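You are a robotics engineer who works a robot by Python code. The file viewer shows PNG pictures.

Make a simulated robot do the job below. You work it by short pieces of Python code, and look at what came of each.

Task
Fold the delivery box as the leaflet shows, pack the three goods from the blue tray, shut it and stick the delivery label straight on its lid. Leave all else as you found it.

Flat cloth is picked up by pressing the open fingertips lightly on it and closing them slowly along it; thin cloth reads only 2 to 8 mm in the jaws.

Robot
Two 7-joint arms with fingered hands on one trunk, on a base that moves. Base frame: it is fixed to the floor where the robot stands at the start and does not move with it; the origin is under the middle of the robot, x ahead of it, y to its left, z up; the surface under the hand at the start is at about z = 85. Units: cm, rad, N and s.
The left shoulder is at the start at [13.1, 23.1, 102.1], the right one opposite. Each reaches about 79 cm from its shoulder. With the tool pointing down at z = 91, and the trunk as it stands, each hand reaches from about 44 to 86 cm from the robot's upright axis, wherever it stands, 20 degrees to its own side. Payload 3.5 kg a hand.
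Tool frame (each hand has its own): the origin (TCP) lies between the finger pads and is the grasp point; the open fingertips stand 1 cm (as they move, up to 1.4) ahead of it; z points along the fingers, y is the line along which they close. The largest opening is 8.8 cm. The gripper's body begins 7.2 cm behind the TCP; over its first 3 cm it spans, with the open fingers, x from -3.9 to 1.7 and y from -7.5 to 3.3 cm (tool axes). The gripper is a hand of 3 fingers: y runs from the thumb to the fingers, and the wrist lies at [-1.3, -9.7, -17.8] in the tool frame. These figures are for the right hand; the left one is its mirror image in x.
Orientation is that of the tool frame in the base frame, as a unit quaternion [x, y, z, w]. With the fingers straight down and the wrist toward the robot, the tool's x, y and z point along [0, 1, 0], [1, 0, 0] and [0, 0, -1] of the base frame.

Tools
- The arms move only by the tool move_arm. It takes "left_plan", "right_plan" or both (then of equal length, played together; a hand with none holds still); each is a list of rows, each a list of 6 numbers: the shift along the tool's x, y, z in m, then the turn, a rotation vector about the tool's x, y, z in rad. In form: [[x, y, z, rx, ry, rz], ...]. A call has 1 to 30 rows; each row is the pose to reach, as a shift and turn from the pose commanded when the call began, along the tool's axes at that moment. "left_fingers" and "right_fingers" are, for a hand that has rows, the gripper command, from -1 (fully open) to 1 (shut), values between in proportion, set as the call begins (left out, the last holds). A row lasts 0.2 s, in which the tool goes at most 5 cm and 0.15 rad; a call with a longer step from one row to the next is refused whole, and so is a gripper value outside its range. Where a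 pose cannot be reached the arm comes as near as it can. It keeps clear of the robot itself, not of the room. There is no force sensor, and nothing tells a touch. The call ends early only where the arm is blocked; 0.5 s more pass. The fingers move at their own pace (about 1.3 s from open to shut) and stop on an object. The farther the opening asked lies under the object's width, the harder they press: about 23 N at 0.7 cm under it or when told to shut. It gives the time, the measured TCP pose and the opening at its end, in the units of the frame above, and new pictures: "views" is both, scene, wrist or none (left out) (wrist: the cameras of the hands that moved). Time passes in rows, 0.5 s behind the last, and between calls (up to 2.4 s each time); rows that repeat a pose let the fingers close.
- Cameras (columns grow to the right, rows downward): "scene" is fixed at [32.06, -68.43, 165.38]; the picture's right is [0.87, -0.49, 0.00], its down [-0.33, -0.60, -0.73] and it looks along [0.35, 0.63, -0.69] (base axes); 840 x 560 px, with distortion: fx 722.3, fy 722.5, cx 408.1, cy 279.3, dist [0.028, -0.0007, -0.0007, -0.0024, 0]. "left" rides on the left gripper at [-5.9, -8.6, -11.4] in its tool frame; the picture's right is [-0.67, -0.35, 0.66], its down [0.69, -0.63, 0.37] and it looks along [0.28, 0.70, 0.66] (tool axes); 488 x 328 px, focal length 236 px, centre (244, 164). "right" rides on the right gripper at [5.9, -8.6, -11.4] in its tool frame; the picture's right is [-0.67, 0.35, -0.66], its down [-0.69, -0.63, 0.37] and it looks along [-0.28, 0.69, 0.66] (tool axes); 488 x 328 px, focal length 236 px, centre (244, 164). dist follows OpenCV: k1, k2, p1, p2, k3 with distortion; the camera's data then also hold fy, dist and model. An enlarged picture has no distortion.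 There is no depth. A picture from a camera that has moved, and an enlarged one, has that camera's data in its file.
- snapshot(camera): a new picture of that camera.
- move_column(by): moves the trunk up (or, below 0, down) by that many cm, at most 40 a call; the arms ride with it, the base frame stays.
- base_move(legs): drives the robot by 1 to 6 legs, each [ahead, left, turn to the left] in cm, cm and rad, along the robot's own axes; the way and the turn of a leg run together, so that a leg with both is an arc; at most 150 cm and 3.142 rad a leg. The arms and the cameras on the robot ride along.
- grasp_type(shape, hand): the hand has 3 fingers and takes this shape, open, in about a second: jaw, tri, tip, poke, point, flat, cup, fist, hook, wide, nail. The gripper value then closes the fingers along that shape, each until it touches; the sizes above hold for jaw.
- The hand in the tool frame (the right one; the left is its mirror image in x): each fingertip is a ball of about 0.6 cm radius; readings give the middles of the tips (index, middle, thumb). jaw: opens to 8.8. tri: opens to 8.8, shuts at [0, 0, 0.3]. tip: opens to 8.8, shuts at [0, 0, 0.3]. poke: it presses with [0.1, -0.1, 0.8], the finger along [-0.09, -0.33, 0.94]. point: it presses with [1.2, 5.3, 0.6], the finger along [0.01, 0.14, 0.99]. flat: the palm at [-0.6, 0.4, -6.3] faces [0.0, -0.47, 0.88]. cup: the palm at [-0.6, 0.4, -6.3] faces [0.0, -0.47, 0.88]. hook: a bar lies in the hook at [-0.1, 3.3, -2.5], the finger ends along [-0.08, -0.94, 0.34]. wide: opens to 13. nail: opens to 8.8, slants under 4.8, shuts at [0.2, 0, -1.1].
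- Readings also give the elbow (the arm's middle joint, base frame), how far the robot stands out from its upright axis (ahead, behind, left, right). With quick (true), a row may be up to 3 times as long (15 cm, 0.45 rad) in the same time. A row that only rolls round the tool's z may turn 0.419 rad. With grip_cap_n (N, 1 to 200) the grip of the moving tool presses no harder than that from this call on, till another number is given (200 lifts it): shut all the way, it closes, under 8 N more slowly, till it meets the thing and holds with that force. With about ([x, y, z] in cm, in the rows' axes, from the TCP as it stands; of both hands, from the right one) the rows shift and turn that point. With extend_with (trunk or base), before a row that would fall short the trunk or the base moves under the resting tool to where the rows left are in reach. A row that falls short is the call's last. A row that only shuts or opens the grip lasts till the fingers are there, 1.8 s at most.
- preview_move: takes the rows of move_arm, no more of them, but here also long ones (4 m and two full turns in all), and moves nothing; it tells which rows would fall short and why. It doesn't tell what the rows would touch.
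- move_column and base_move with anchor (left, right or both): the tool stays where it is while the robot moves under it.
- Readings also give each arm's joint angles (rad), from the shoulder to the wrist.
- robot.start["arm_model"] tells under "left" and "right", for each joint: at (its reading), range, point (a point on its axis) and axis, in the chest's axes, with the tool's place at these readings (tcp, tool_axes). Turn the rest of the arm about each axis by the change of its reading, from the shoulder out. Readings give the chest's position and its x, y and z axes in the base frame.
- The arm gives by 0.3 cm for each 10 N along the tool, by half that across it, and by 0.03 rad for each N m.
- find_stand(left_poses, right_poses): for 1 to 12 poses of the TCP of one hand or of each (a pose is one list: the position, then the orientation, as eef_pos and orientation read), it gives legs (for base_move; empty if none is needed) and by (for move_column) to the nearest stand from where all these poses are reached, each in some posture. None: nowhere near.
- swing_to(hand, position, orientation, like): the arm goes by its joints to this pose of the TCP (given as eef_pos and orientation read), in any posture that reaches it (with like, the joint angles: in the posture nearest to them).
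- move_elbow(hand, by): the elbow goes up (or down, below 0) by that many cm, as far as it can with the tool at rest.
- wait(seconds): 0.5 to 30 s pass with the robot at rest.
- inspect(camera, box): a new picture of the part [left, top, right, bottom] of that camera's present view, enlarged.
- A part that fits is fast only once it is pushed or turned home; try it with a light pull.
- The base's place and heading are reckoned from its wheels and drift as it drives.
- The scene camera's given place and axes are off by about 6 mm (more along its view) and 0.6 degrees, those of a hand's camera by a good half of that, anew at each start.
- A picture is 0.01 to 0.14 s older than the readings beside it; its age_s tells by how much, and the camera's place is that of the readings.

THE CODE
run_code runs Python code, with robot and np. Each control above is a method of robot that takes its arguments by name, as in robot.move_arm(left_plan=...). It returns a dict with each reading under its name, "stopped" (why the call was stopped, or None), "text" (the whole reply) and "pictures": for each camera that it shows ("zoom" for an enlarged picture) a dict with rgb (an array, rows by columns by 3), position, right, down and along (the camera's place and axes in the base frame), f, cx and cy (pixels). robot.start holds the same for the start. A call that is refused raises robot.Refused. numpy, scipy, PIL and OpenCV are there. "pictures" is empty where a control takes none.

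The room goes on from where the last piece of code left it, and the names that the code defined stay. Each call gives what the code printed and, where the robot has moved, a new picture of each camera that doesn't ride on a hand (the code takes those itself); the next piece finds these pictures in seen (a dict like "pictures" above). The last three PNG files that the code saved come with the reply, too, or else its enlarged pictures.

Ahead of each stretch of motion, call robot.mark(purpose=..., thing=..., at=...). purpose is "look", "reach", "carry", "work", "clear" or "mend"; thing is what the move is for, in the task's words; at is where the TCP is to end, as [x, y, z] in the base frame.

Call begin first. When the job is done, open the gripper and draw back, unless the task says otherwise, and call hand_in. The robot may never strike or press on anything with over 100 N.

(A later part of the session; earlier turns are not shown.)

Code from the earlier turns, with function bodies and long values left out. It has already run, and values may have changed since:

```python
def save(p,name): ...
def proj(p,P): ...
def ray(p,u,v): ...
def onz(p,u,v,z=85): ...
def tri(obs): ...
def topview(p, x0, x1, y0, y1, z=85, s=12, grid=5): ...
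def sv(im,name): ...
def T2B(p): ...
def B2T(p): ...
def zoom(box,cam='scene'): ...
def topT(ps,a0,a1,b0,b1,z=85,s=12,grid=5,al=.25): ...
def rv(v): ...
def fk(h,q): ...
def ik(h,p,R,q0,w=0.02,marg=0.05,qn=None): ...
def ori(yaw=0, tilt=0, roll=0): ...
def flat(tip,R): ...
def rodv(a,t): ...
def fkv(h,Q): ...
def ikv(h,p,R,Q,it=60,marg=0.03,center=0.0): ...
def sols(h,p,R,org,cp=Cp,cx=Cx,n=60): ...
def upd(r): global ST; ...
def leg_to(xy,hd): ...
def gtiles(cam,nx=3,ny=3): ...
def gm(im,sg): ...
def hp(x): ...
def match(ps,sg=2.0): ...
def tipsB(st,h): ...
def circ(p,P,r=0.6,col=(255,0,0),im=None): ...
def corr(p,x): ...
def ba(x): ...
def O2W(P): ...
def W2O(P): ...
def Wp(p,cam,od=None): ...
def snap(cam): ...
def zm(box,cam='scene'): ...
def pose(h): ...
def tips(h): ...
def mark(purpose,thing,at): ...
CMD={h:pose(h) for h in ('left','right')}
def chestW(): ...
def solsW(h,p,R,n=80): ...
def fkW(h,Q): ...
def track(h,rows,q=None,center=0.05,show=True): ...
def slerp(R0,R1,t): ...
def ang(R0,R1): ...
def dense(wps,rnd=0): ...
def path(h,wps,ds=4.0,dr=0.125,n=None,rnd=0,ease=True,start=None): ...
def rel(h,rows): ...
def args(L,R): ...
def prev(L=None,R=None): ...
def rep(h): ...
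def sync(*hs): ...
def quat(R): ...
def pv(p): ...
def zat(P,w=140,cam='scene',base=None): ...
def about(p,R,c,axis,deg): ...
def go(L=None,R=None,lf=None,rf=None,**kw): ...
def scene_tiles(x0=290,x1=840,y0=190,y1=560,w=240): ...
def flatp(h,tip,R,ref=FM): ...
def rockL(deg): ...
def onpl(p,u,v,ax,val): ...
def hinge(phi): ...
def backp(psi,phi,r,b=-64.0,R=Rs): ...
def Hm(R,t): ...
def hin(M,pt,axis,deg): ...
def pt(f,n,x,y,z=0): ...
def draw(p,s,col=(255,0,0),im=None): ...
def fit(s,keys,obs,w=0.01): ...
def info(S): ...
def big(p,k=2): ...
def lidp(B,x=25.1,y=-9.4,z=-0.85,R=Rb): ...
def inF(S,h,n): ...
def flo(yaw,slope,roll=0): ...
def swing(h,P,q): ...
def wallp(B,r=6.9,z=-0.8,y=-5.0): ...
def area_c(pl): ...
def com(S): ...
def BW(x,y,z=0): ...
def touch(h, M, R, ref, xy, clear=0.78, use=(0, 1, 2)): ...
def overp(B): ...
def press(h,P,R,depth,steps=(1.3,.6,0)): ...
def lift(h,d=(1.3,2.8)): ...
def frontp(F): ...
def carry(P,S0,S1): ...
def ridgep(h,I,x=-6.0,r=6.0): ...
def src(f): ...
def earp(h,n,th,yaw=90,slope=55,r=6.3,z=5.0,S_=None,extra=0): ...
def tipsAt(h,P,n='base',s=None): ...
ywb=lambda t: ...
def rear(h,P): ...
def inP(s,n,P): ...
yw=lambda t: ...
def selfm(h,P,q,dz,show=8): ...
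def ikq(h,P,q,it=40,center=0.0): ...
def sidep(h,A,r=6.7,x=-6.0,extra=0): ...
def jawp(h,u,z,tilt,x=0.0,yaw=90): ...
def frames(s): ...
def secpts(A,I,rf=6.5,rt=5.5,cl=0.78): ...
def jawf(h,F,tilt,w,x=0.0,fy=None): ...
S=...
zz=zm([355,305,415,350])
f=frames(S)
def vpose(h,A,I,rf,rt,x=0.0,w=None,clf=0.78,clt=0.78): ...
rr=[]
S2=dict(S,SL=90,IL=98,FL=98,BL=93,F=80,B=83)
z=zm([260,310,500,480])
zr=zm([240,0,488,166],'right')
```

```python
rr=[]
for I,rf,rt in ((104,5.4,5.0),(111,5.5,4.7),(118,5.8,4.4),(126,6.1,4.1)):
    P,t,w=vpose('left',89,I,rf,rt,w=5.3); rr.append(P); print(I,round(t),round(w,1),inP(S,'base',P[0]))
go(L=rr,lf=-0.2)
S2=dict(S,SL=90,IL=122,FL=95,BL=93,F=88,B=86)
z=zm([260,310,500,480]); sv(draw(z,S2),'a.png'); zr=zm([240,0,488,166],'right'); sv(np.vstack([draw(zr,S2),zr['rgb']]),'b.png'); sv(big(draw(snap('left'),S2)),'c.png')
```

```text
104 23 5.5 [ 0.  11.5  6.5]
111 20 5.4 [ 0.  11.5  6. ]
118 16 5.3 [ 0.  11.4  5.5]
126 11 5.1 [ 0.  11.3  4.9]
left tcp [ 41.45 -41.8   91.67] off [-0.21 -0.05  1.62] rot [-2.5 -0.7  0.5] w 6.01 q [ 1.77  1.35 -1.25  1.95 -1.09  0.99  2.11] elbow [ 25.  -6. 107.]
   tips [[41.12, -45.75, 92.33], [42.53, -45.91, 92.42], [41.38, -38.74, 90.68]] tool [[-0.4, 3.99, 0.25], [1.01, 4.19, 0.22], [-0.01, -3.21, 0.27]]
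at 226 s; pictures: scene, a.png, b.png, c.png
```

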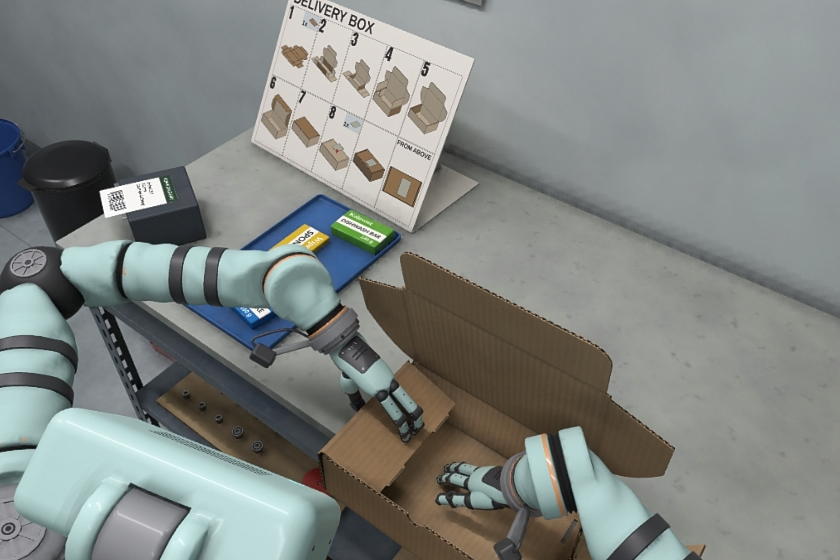

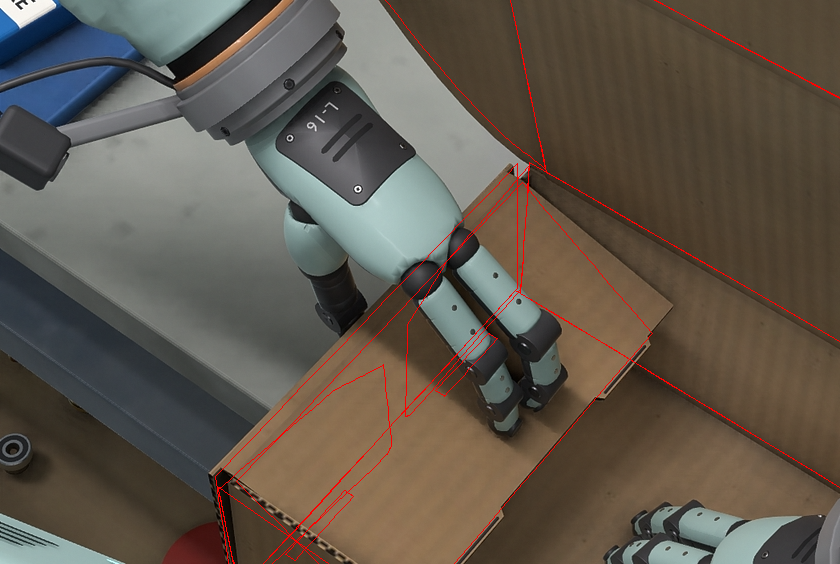

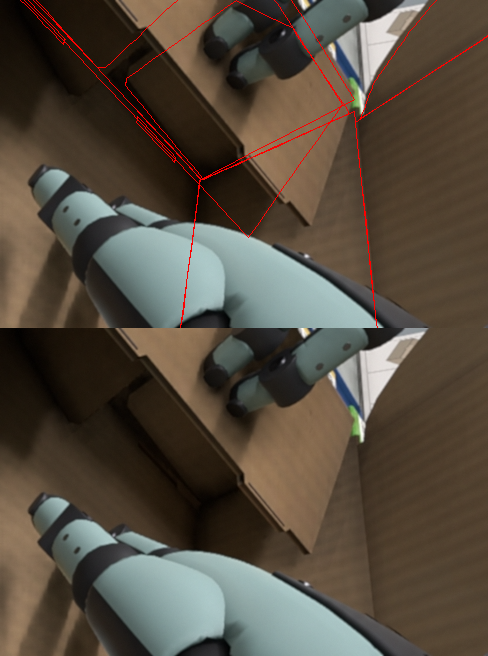

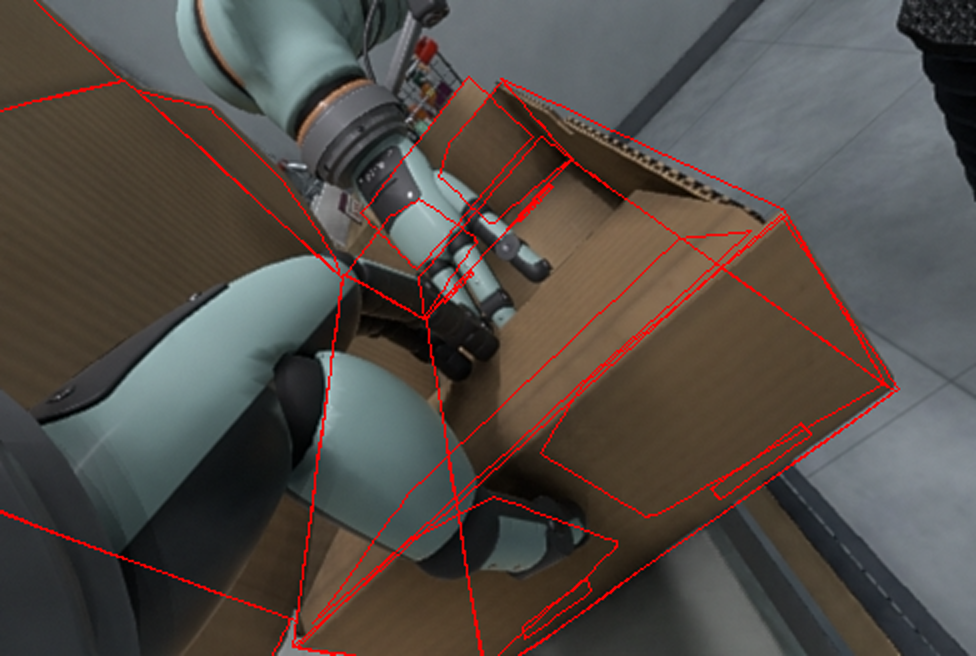

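```python
rr=[]
for I,rf,rt in ((114,5.7,4.6),(104,5.4,5.0),(97,5.2,5.3),(92,5.1,5.55)):
    P,t,w=vpose('left',89,I,rf,rt,w=5.3); rr.append(P); print(I,round(t),round(w,1),inP(S,'base',P[0]))
mark('mend','left inner flap of the box',rr[-1][0])
go(L=rr)
S2=dict(S,SL=90,IL=92,FL=95,BL=93,F=84,B=85)
z=zm([260,310,500,480]); sv(draw(z,S2),'a.png'); zr=zm([220,0,440,148],'right'); sv(np.vstack([draw(zr,S2),np.clip(zr['rgb']*2.0,0,255).astype(np.uint8)]),'b.png'); zz=zm([300,430,375,490]); save(zz,'c.png')
```

```text
114 18 5.4 [ 0.  11.4  5.8]
104 23 5.5 [ 0.  11.5  6.5]
97 27 5.5 [ 0.  11.6  6.9]
92 29 5.5 [ 0.  11.7  7.3]
left tcp [ 41.61 -41.42  92.69] off [-0.04 -0.11  0.22] rot [-0.1  0.   0.1] w 4.56 q [ 1.52  1.41 -1.05  1.96 -0.77  0.88  1.83] elbow [ 22.  -3. 103.]
   tips [[41.21, -43.95, 93.69], [42.51, -44.21, 93.89], [41.61, -39.08, 90.97]] tool [[-0.43, 2.7, 0.36], [0.86, 3.04, 0.32], [0.04, -2.88, 0.36]]
at 228 s; pictures: scene, a.png, b.png, c.png
```

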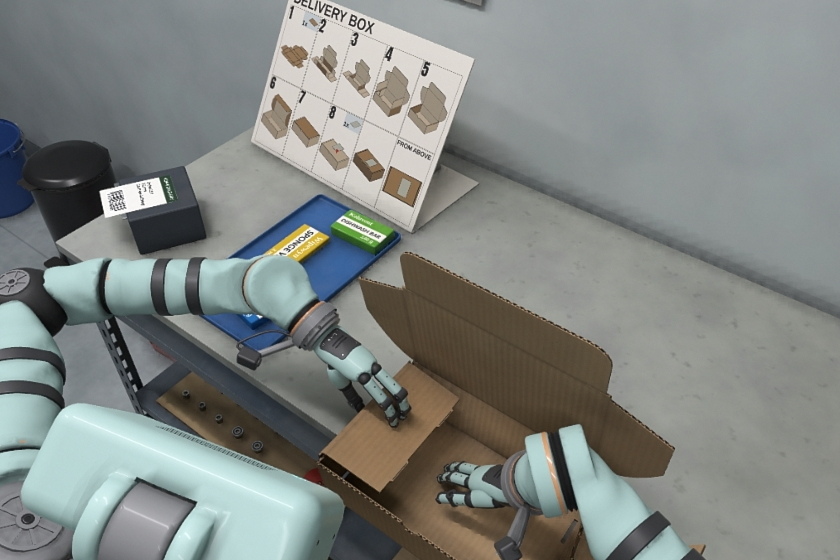

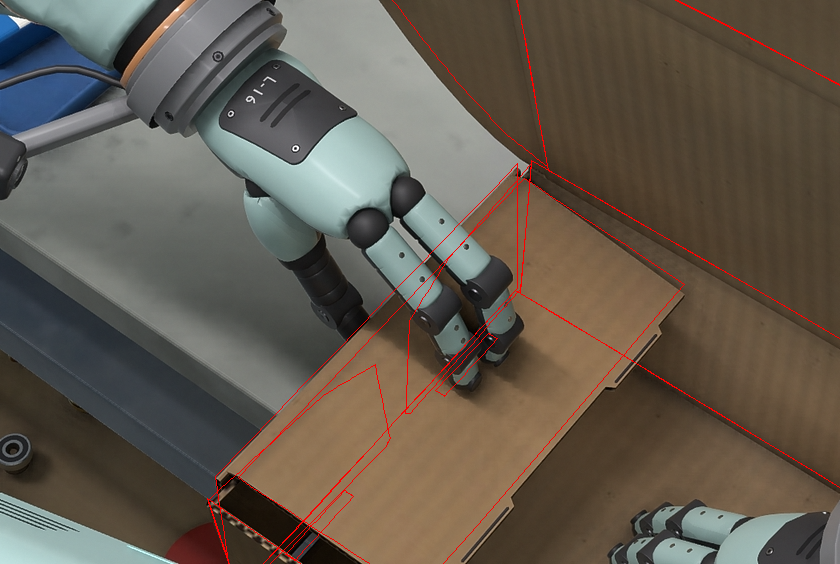

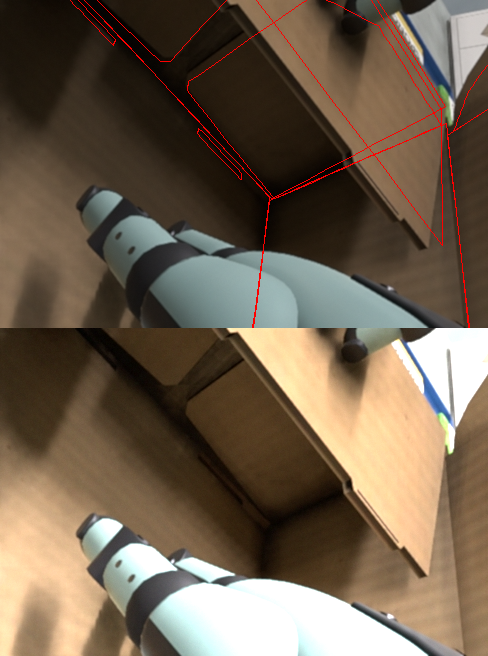

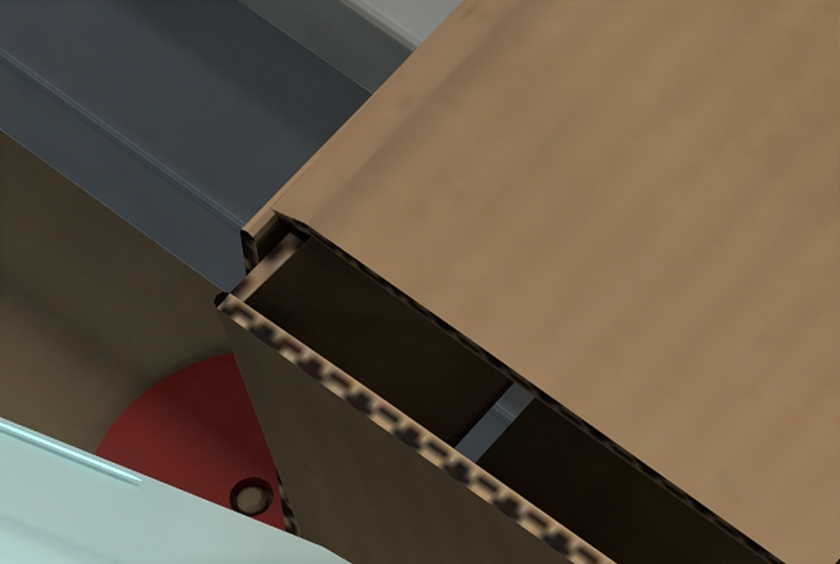

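```python
rr=[]
for I,rf,rt in ((95,5.2,5.4),(101,5.4,5.1),(108,5.5,4.8),(115,5.7,4.5)):
    P,t,w=vpose('left',89,I,rf,rt,w=5.3); rr.append(P); print(I,round(t),round(w,1),inP(S,'base',P[0]))
mark('work','left inner flap of the box',rr[-1][0])
go(L=rr)
S2=dict(S,SL=90,IL=113,FL=92,BL=92,F=87,B=87)
z=zm([260,310,500,480]); sv(draw(z,S2),'a.png'); zr=zm([220,0,440,148],'right'); sv(np.vstack([draw(zr,S2),np.clip(zr['rgb']*2.0,0,255).astype(np.uint8)]),'b.png'); zz=zm([300,430,375,490]); save(zz,'c.png')
```

```text
95 28 5.5 [ 0.  11.7  7.1]
101 25 5.6 [ 0.  11.6  6.6]
108 22 5.5 [ 0.  11.5  6.2]
115 18 5.4 [ 0.  11.4  5.7]
left tcp [ 41.58 -41.79  90.99] off [-0.07 -0.17  0.14] rot [ 0.1 -0.1 -0. ] w 4.82 q [ 1.68  1.37 -1.2   1.96 -1.    0.93  2.03] elbow [ 24.  -5. 105.]
   tips [[41.1, -44.69, 91.53], [42.54, -44.79, 91.68], [41.61, -39.03, 89.77]] tool [[-0.51, 2.92, 0.37], [0.92, 3.07, 0.26], [0.06, -3.0, 0.32]]
at 229 s; pictures: scene, a.png, b.png, c.png
```

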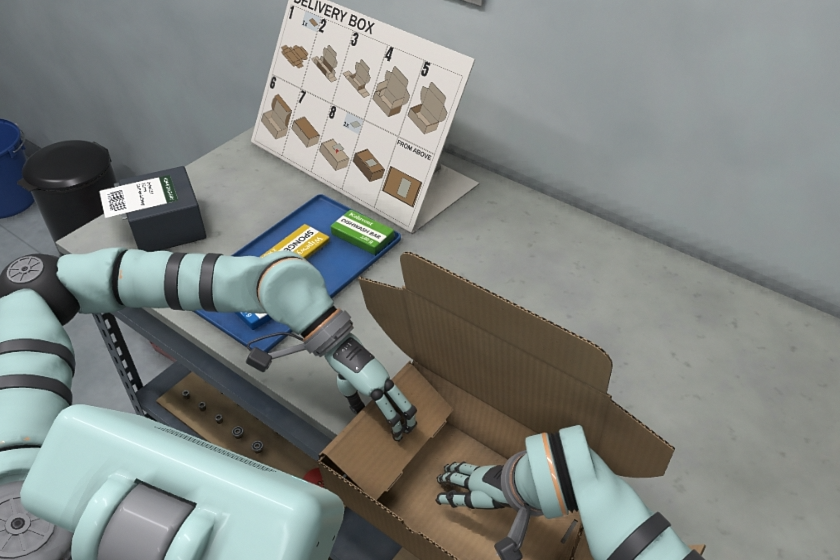

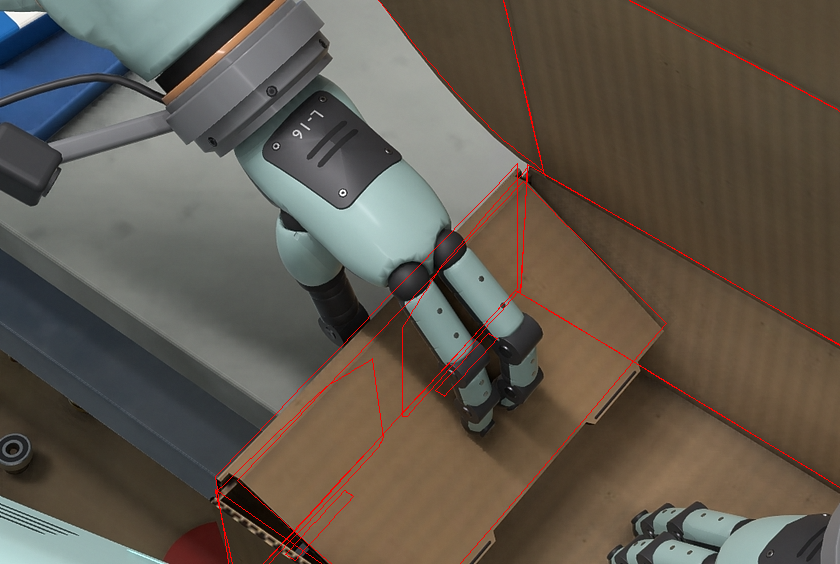

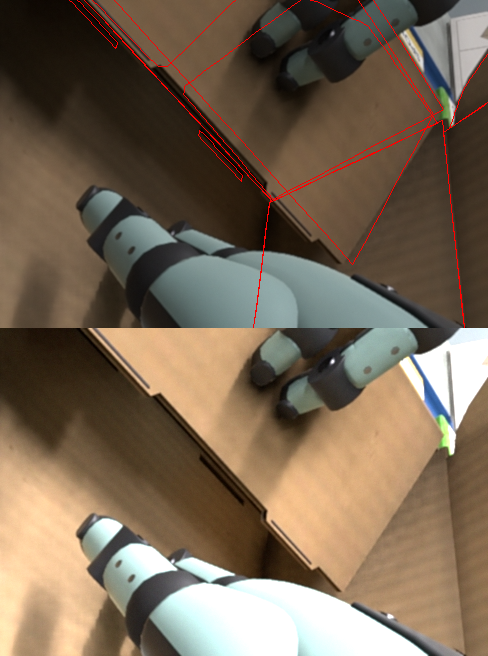

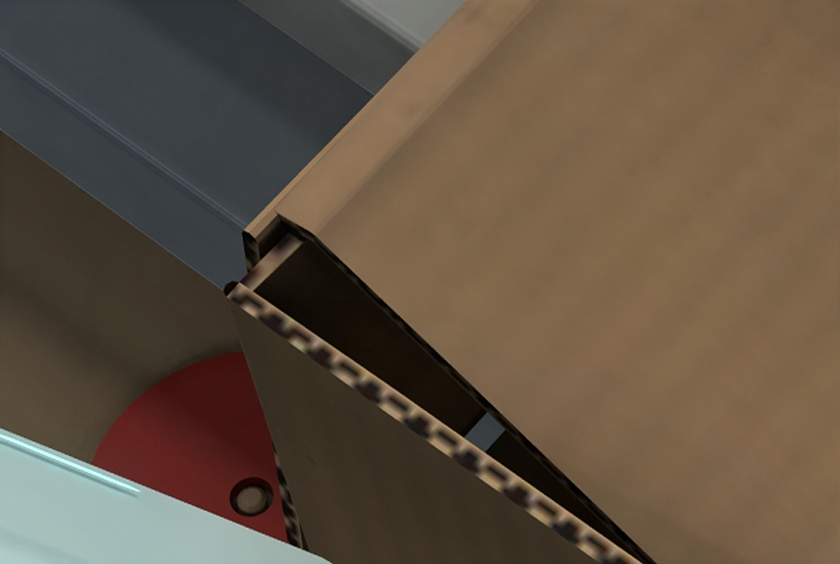

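```python
def thp(h,ut,zt,tilt,w,x=0.0):
    tt=np.radians(tilt); yv=np.array([-np.cos(tt),np.sin(tt)]); zv=np.array([-np.sin(tt),-np.cos(tt)])
    c=np.array([ut,zt])+yv*(w/2+0.62)-zv*0.3
    return jawp(h,c[0],c[1],tilt,x)
print(inF(S,'left','base'))
rr=[thp('left',0.85,zt,t,w) for zt,t,w in ((4.3,14,4.5),(4.0,10,3.9),(3.75,6,3.5),(3.5,3,3.5))]
go(L=rr,lf=0.2)
S2=dict(S,SL=90,IL=150,JL=60,FL=92,BL=92,F=87,B=87)
z=zm([260,310,500,480]); sv(draw(z,S2),'a.png'); zr=zm([220,0,440,148],'right'); sv(np.vstack([draw(zr,S2),np.clip(zr['rgb']*2.0,0,255).astype(np.uint8)]),'b.png'); print(inF(S,'left','base'))
```

```text
[[-0.58  8.34  6.36]
 [ 0.85  8.23  6.51]
 [-0.01 13.99  4.6 ]]
left tcp [ 41.71 -40.97  89.09] off [ 0.07 -0.04 -0.  ] rot [-0.1 -0.1 -0.1] w 3.28 q [ 1.86  1.31 -1.34  1.95 -1.26  1.08  2.19] elbow [ 26.  -7. 108.]
   tips [[41.21, -43.01, 88.96], [42.63, -43.26, 88.94], [41.69, -38.85, 88.82]] tool [[-0.52, 2.02, 0.24], [0.9, 2.29, 0.27], [0.01, -2.13, 0.16]]
[[-0.46 10.03  3.79]
 [ 0.96  9.75  3.77]
 [ 0.08 14.17  3.65]]
at 230 s; pictures: scene, a.png, b.png
```

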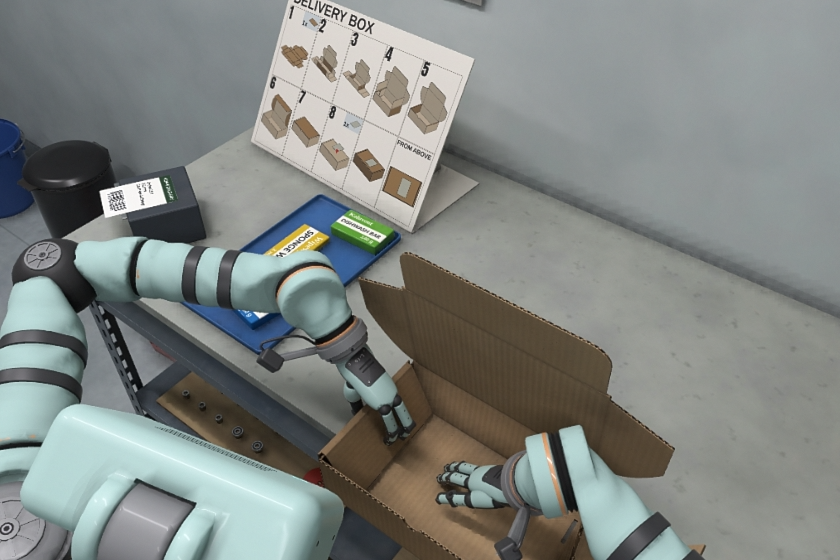

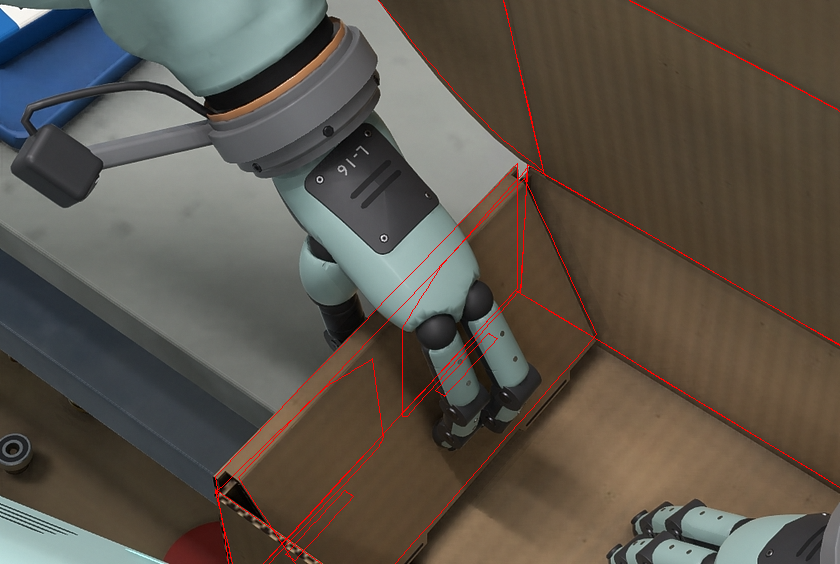

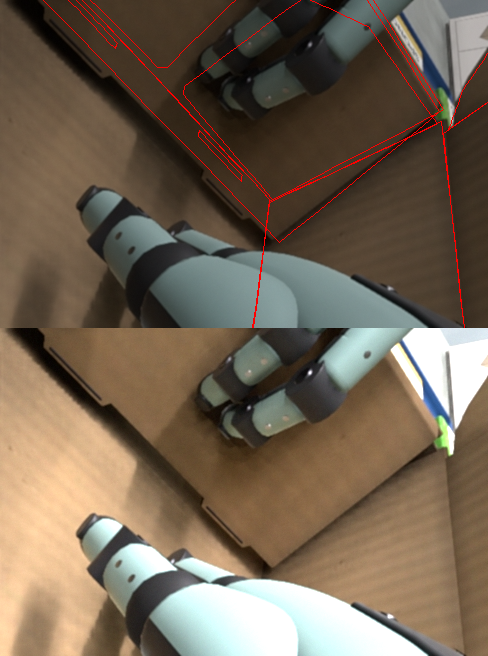

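```python
rr=[jawp('left',u,z_,t) for u,z_,t in ((-1.0,3.6,2),(-0.55,3.45,1),(-0.35,3.4,0),(-0.35,3.4,0),(-0.35,3.4,0))]
go(L=rr,lf=1)
S2=dict(S,SL=90,IL=180,JL=90,FL=90,BL=90,F=87,B=87)
z=zm([300,350,465,500]); sv(draw(z,S2),'a.png'); zr=zm([220,0,440,148],'right'); sv(np.vstack([draw(zr,S2),np.clip(zr['rgb']*2.0,0,255).astype(np.uint8)]),'b.png'); print(inF(S,'left','base')); save(z,'c.png')
```

```text
left tcp [ 41.76 -40.17  88.78] off [ 0.13 -0.39  0.21] rot [-0.5 -0.1 -0.1] w 2.34 q [ 1.87  1.31 -1.36  1.96 -1.3   1.12  2.2 ] elbow [ 26.  -7. 108.]
   tips [[41.25, -41.97, 88.57], [42.7, -42.12, 88.52], [41.76, -39.09, 88.7]] tool [[-0.53, 1.79, 0.22], [0.92, 1.96, 0.28], [0.01, -1.08, 0.07]]
[[-0.4  11.07  3.4 ]
 [ 1.05 10.89  3.35]
 [ 0.14 13.94  3.53]]
at 232 s; pictures: scene, a.png, b.png, c.png
```

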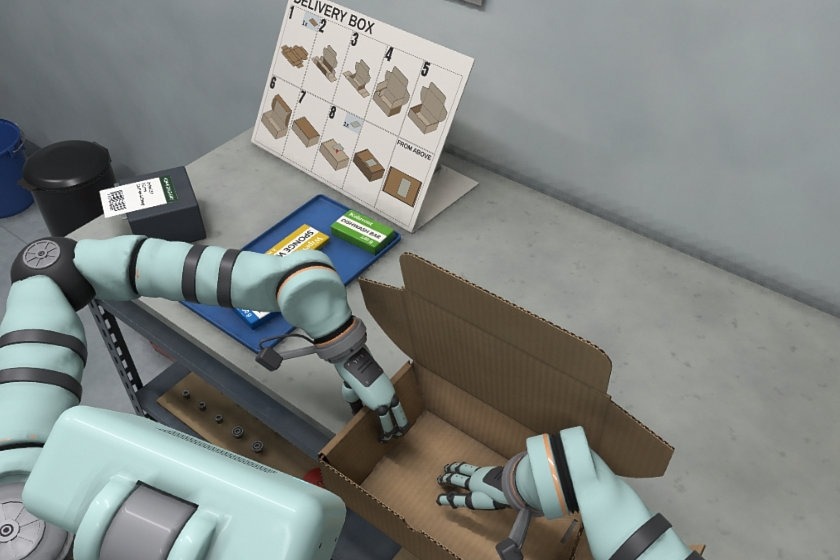

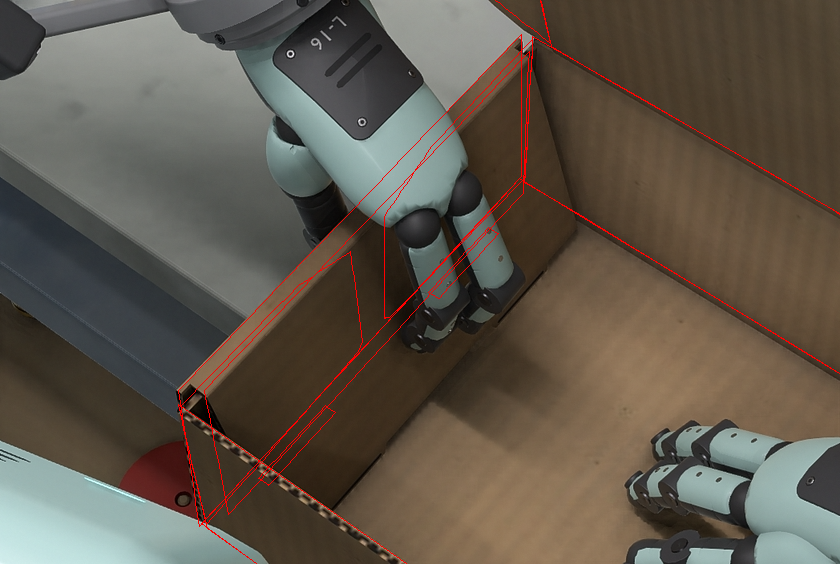

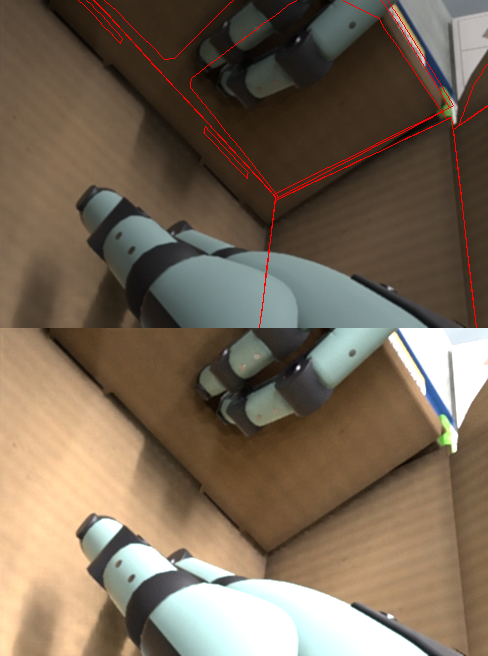

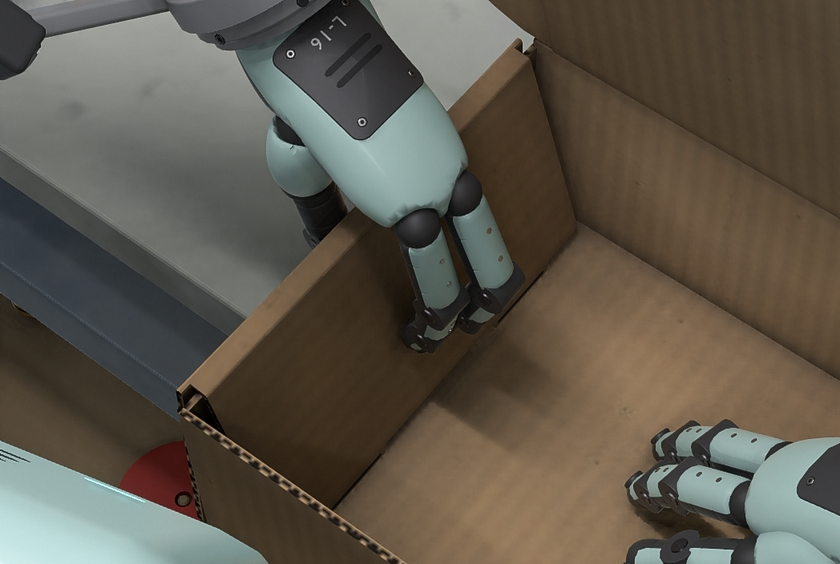

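```python
zz=zm([312,440,357,470]); sv(np.clip(zz['rgb']*1.5,0,255).astype(np.uint8),'a.png')
z2=zm([385,385,445,440]); sv(np.clip(z2['rgb']*1.8,0,255).astype(np.uint8),'b.png')
zr=zm([290,55,380,115],'right'); sv(np.clip(big(zr)*2.2,0,255).astype(np.uint8),'c.png')
```

```text
at 232 s; pictures: a.png, b.png, c.png
```

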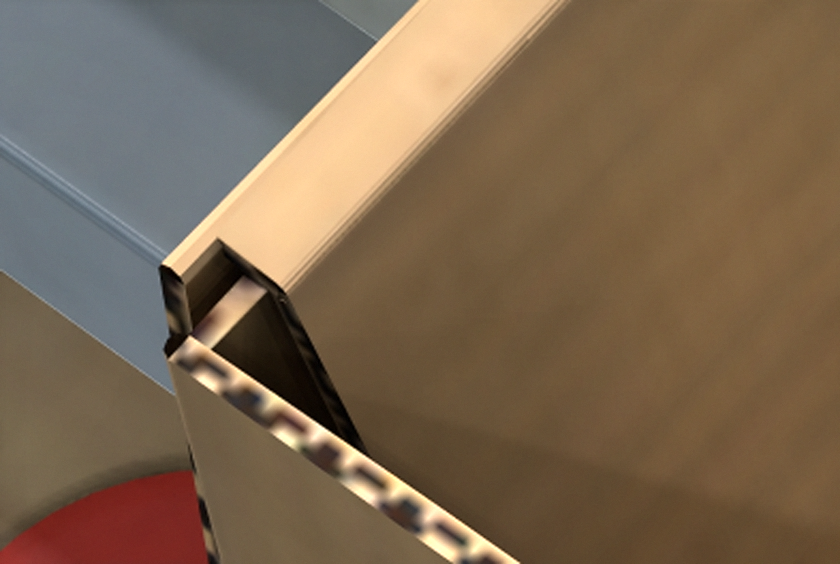

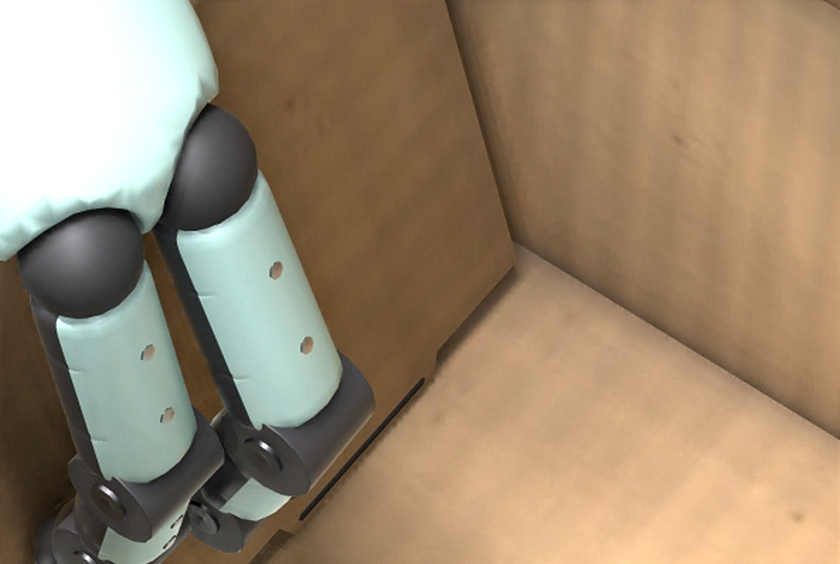

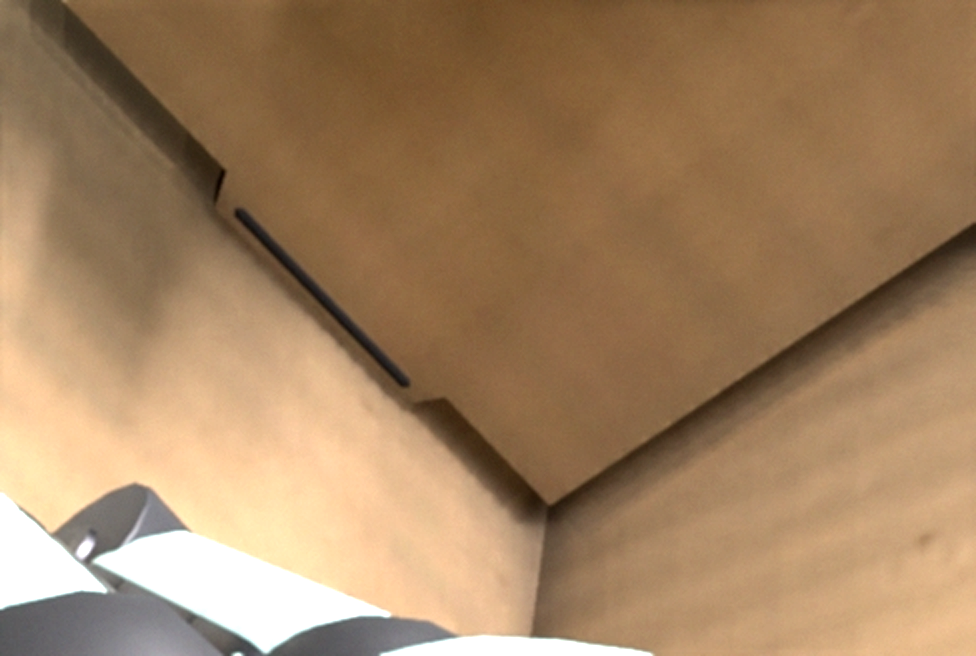

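```python
c=tips('left')[2]; p0,R0_=CMD['left']
ax=frames(S)['base'][:3,0]
rr=[]
for d,dz in ((4,.08),(8,.16),(12,.24),(12,.24)):
    p,R=about(p0,R0_,c,-ax,d); rr.append((p+[0,0,dz],R))
print(np.round(rr[-1][1]@[0,1,0],2))
go(L=rr)
z=zm([300,350,465,500]); sv(draw(z,S2),'a.png'); zr=zm([220,0,440,148],'right'); sv(np.vstack([draw(zr,S2),np.clip(zr['rgb']*2.0,0,255).astype(np.uint8)]),'b.png'); print(inF(S,'left','base')); rep('right')
```

```text
[ 0.01 -0.98  0.21]
left tcp [ 41.57 -40.01  88.79] off [-0.06 -0.22 -0.17] rot [ 0.3 -0.   0. ] w 2.17 q [ 1.71  1.39 -1.25  1.97 -1.1   0.98  2.05] elbow [ 24.  -5. 106.]
   tips [[41.13, -41.72, 88.82], [42.51, -41.98, 88.91], [41.66, -39.07, 88.61]] tool [[-0.46, 1.67, 0.32], [0.92, 1.96, 0.28], [0.11, -0.96, -0.02]]
[[-0.52 11.32  3.65]
 [ 0.86 11.04  3.74]
 [ 0.05 13.96  3.44]]
right tcp [ 41.08 -58.94  85.53] off [-0.1   0.11  0.71] rot [ 3.  -1.5  0. ] w 8.06 q [ 1.66  1.06 -1.06  2.   -1.93  1.44  2.72] elbow [ 30. -92. 102.]
   tips [[42.11, -50.72, 86.03], [44.11, -50.34, 85.49], [39.07, -52.78, 88.43]] tool [[0.98, 7.99, -2.02], [-0.86, 8.93, -1.63], [3.4, 4.85, -3.9]]
at 233 s; pictures: scene, a.png, b.png
```

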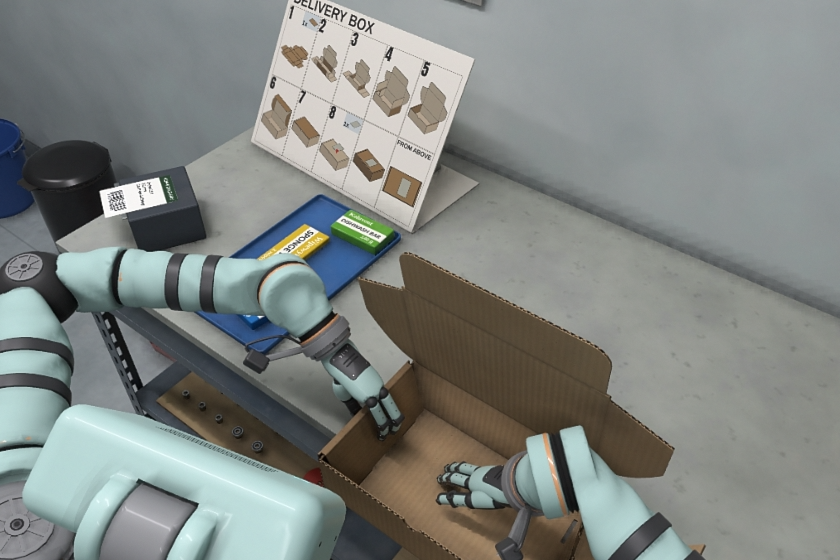

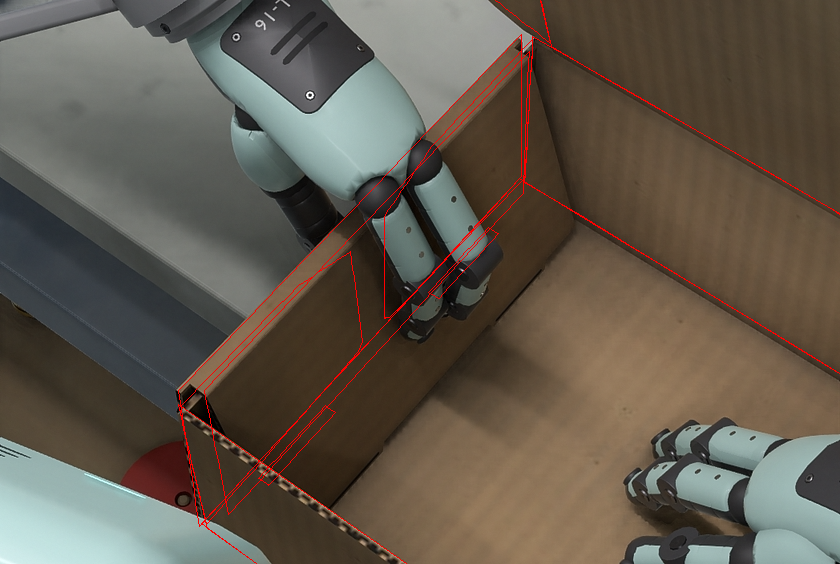

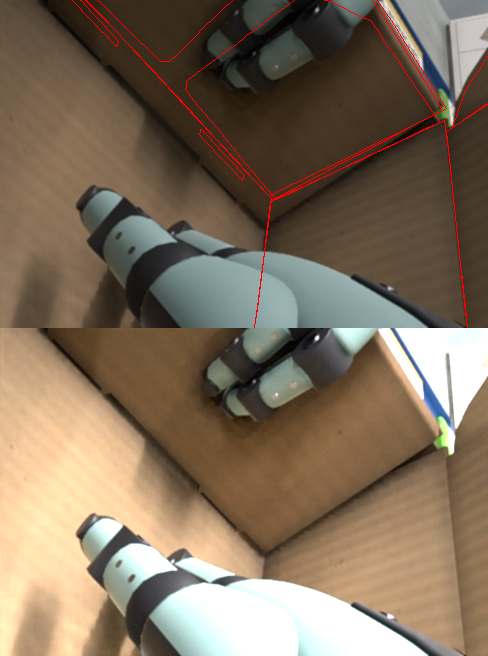

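```python
z2=zm([385,355,460,430]); sv(np.clip(z2['rgb']*1.8,0,255).astype(np.uint8),'b.png')
zr=zm([285,40,435,140],'right'); sv(np.clip(big(zr)*2.2,0,255).astype(np.uint8),'c.png')
zl=zm([150,100,450,300],'left'); sv(np.clip(big(zl)*1.5,0,255).astype(np.uint8),'a.png')
print(z2['rgb'].shape, zr['rgb'].shape)
```

```text
(564, 840, 3) (328, 488, 3)
at 233 s; pictures: b.png, c.png, a.png
```

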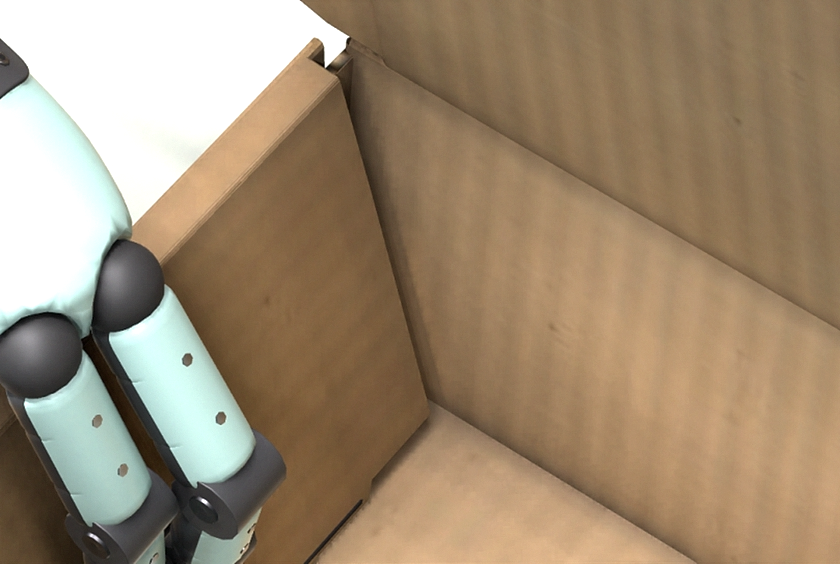

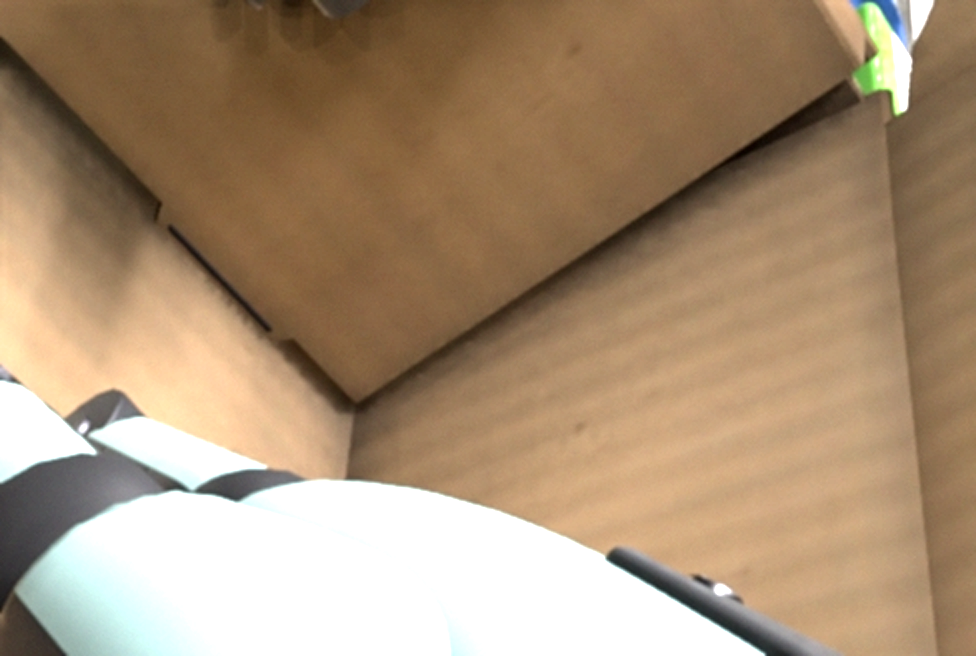

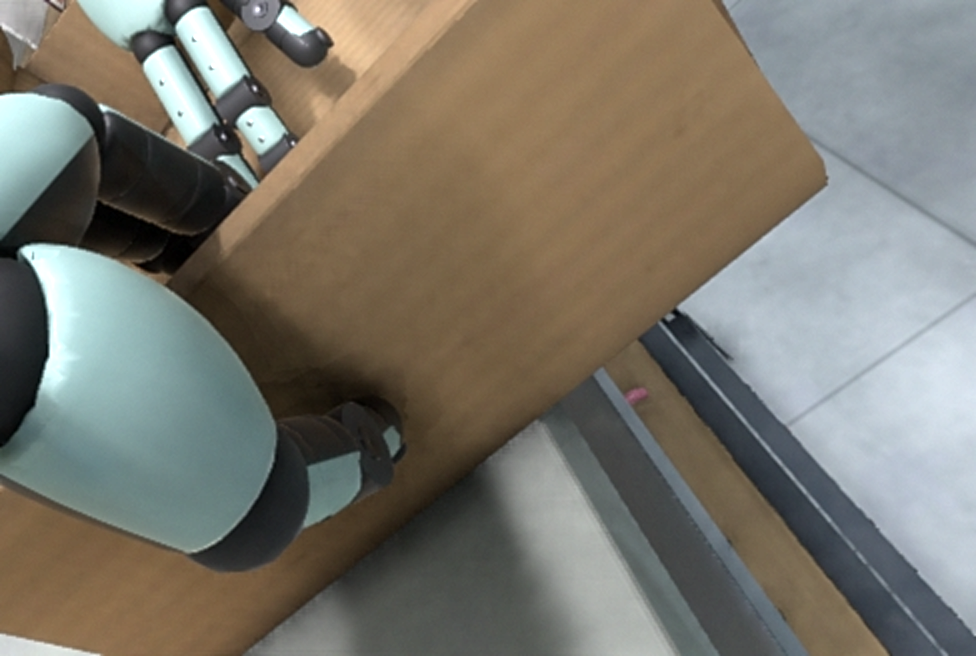

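```python
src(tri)
for n,a,b in (('bottom',(428,418),(357,403)),('h2',(338,78),(855,72)),('tabend',(361,501),(270,331))):
    r=tri([(z2,*a),(zr,b[0]/2,b[1]/2)]); P=r[0] if isinstance(r,tuple) else r; print(n,np.round((np.linalg.inv(frames(S)['base'])@np.r_[P,1])[:3],2),r[1] if isinstance(r,tuple) else '')
print('base corner line', inP(S,'base',onz(z2,428,401,85.17)), inP(S,'base',onz(zr,355/2,408/2,85.17)))
```

```text
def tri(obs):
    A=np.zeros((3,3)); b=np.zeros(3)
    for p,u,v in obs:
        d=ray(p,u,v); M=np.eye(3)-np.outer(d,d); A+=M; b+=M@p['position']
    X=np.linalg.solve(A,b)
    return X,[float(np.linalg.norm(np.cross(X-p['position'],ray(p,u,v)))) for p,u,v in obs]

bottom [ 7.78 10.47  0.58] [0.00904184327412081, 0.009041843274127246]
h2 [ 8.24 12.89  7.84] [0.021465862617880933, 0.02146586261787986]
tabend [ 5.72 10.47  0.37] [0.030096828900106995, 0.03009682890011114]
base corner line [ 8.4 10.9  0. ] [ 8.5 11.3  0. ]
at 233 s; pictures: none, as the robot has not moved
```

```python
RR=flo(80,36)
p0,R0_=CMD['right']
up=[(p0+[0,0,d],R0_) for d in (0.6,1.3,2.2)]
a1=flatp('right',BW(4.4,8.8,1.25),RR)
ap=path('right',[a1],start=up[-1],n=3)
ph=[flatp('right',BW(4.4,y,1.15),RR) for y in (9.9,10.7,11.4,11.9)]
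for P in up+ap+ph: print(tipsAt('right',P).tolist(), inP(dict(S,B=87),'D',rear('right',P)['wrist']))
track('right',up+ap+ph,show=3)
mark('work','tabs of the left inner flap',ph[-1][0])
go(R=up+ap+ph); rep('left')
z=zm([300,350,465,500]); sv(draw(z,S2),'a.png'); pr=snap('right'); sv(np.clip(big(draw(pr,S2))*1.6,0,255).astype(np.uint8),'b.png'); print(inF(S,'left','base'),inF(S,'right','base'))
```

```text
[[0.5, 2.3, 0.3], [2.5, 2.6, -0.3], [-2.5, 0.3, 3.0]] [ 30.4 -11.3   7.1]
[[0.5, 2.3, 1.0], [2.5, 2.6, 0.4], [-2.5, 0.3, 3.7]] [ 31.1 -11.3   6.9]
[[0.5, 2.3, 1.9], [2.5, 2.6, 1.3], [-2.5, 0.3, 4.6]] [ 32.  -11.3   6.7]
[[1.1, 4.1, 1.8], [3.1, 4.5, 1.3], [-1.9, 2.0, 4.5]] [ 31.3 -10.1   6.1]
[[2.0, 7.2, 1.8], [4.0, 7.6, 1.3], [-0.9, 4.8, 4.3]] [30.3 -8.   5.1]
[[2.4, 8.4, 1.7], [4.4, 8.9, 1.3], [-0.5, 5.9, 4.2]] [29.8 -7.2  4.6]
[[2.4, 9.5, 1.6], [4.4, 10.0, 1.2], [-0.5, 7.0, 4.1]] [29.7 -6.1  4.7]
[[2.4, 10.3, 1.6], [4.4, 10.8, 1.2], [-0.5, 7.8, 4.1]] [29.7 -5.3  4.7]
[[2.4, 11.0, 1.6], [4.4, 11.5, 1.2], [-0.5, 8.5, 4.1]] [29.7 -4.6  4.7]
[[2.4, 11.5, 1.6], [4.4, 12.0, 1.2], [-0.5, 9.0, 4.1]] [29.7 -4.1  4.7]
0 [ 1.69  1.03 -1.1   1.95 -1.94  1.5   2.68] err 0.00 elbow [ 31. -91. 102.] wrist [ 41. -64. 105.]
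3 [ 1.7   0.98 -1.07  1.9  -1.93  1.51  2.66] err 0.00 elbow [ 32. -90. 102.] wrist [ 42. -63. 106.]
6 [ 1.7   0.82 -1.07  1.77 -1.95  1.45  2.64] err 0.00 elbow [ 34. -86. 100.] wrist [ 44. -59. 105.]
9 [ 1.72  0.76 -1.07  1.73 -1.98  1.46  2.66] err 0.00 elbow [ 34. -84. 100.] wrist [ 44. -57. 105.]
right tcp [ 43.6  -49.93  85.67] off [ 0.03 -0.11 -0.27] rot [-0.1 -0.1 -0. ] w 8.06 q [ 1.74  0.78 -1.09  1.77 -1.96  1.43  2.69] elbow [ 34. -84. 101.]
   tips [[44.06, -41.6, 86.6], [46.09, -41.73, 85.61], [41.17, -44.08, 88.85]] tool [[0.99, 8.08, -2.07], [-1.03, 8.44, -1.12], [3.4, 4.85, -3.9]]
left tcp [ 41.72 -39.62  88.93] off [ 0.09  0.17 -0.03] rot [ 0.3 -0.   0.2] w 1.94 q [ 1.72  1.4  -1.25  1.98 -1.1   0.99  2.05] elbow [ 24.  -5. 106.]
   tips [[41.17, -40.86, 88.96], [42.71, -40.89, 89.22], [41.63, -38.41, 88.48]] tool [[-0.57, 1.21, 0.22], [0.97, 1.32, -0.02], [-0.07, -1.28, 0.19]]
[[-0.47 12.17  3.79]
 [ 1.07 12.12  4.05]
 [ 0.02 14.62  3.31]] [[ 2.41 11.4   1.43]
 [ 4.44 11.24  0.44]
 [-0.51  8.96  3.68]]
at 236 s; pictures: scene, a.png, b.png
```

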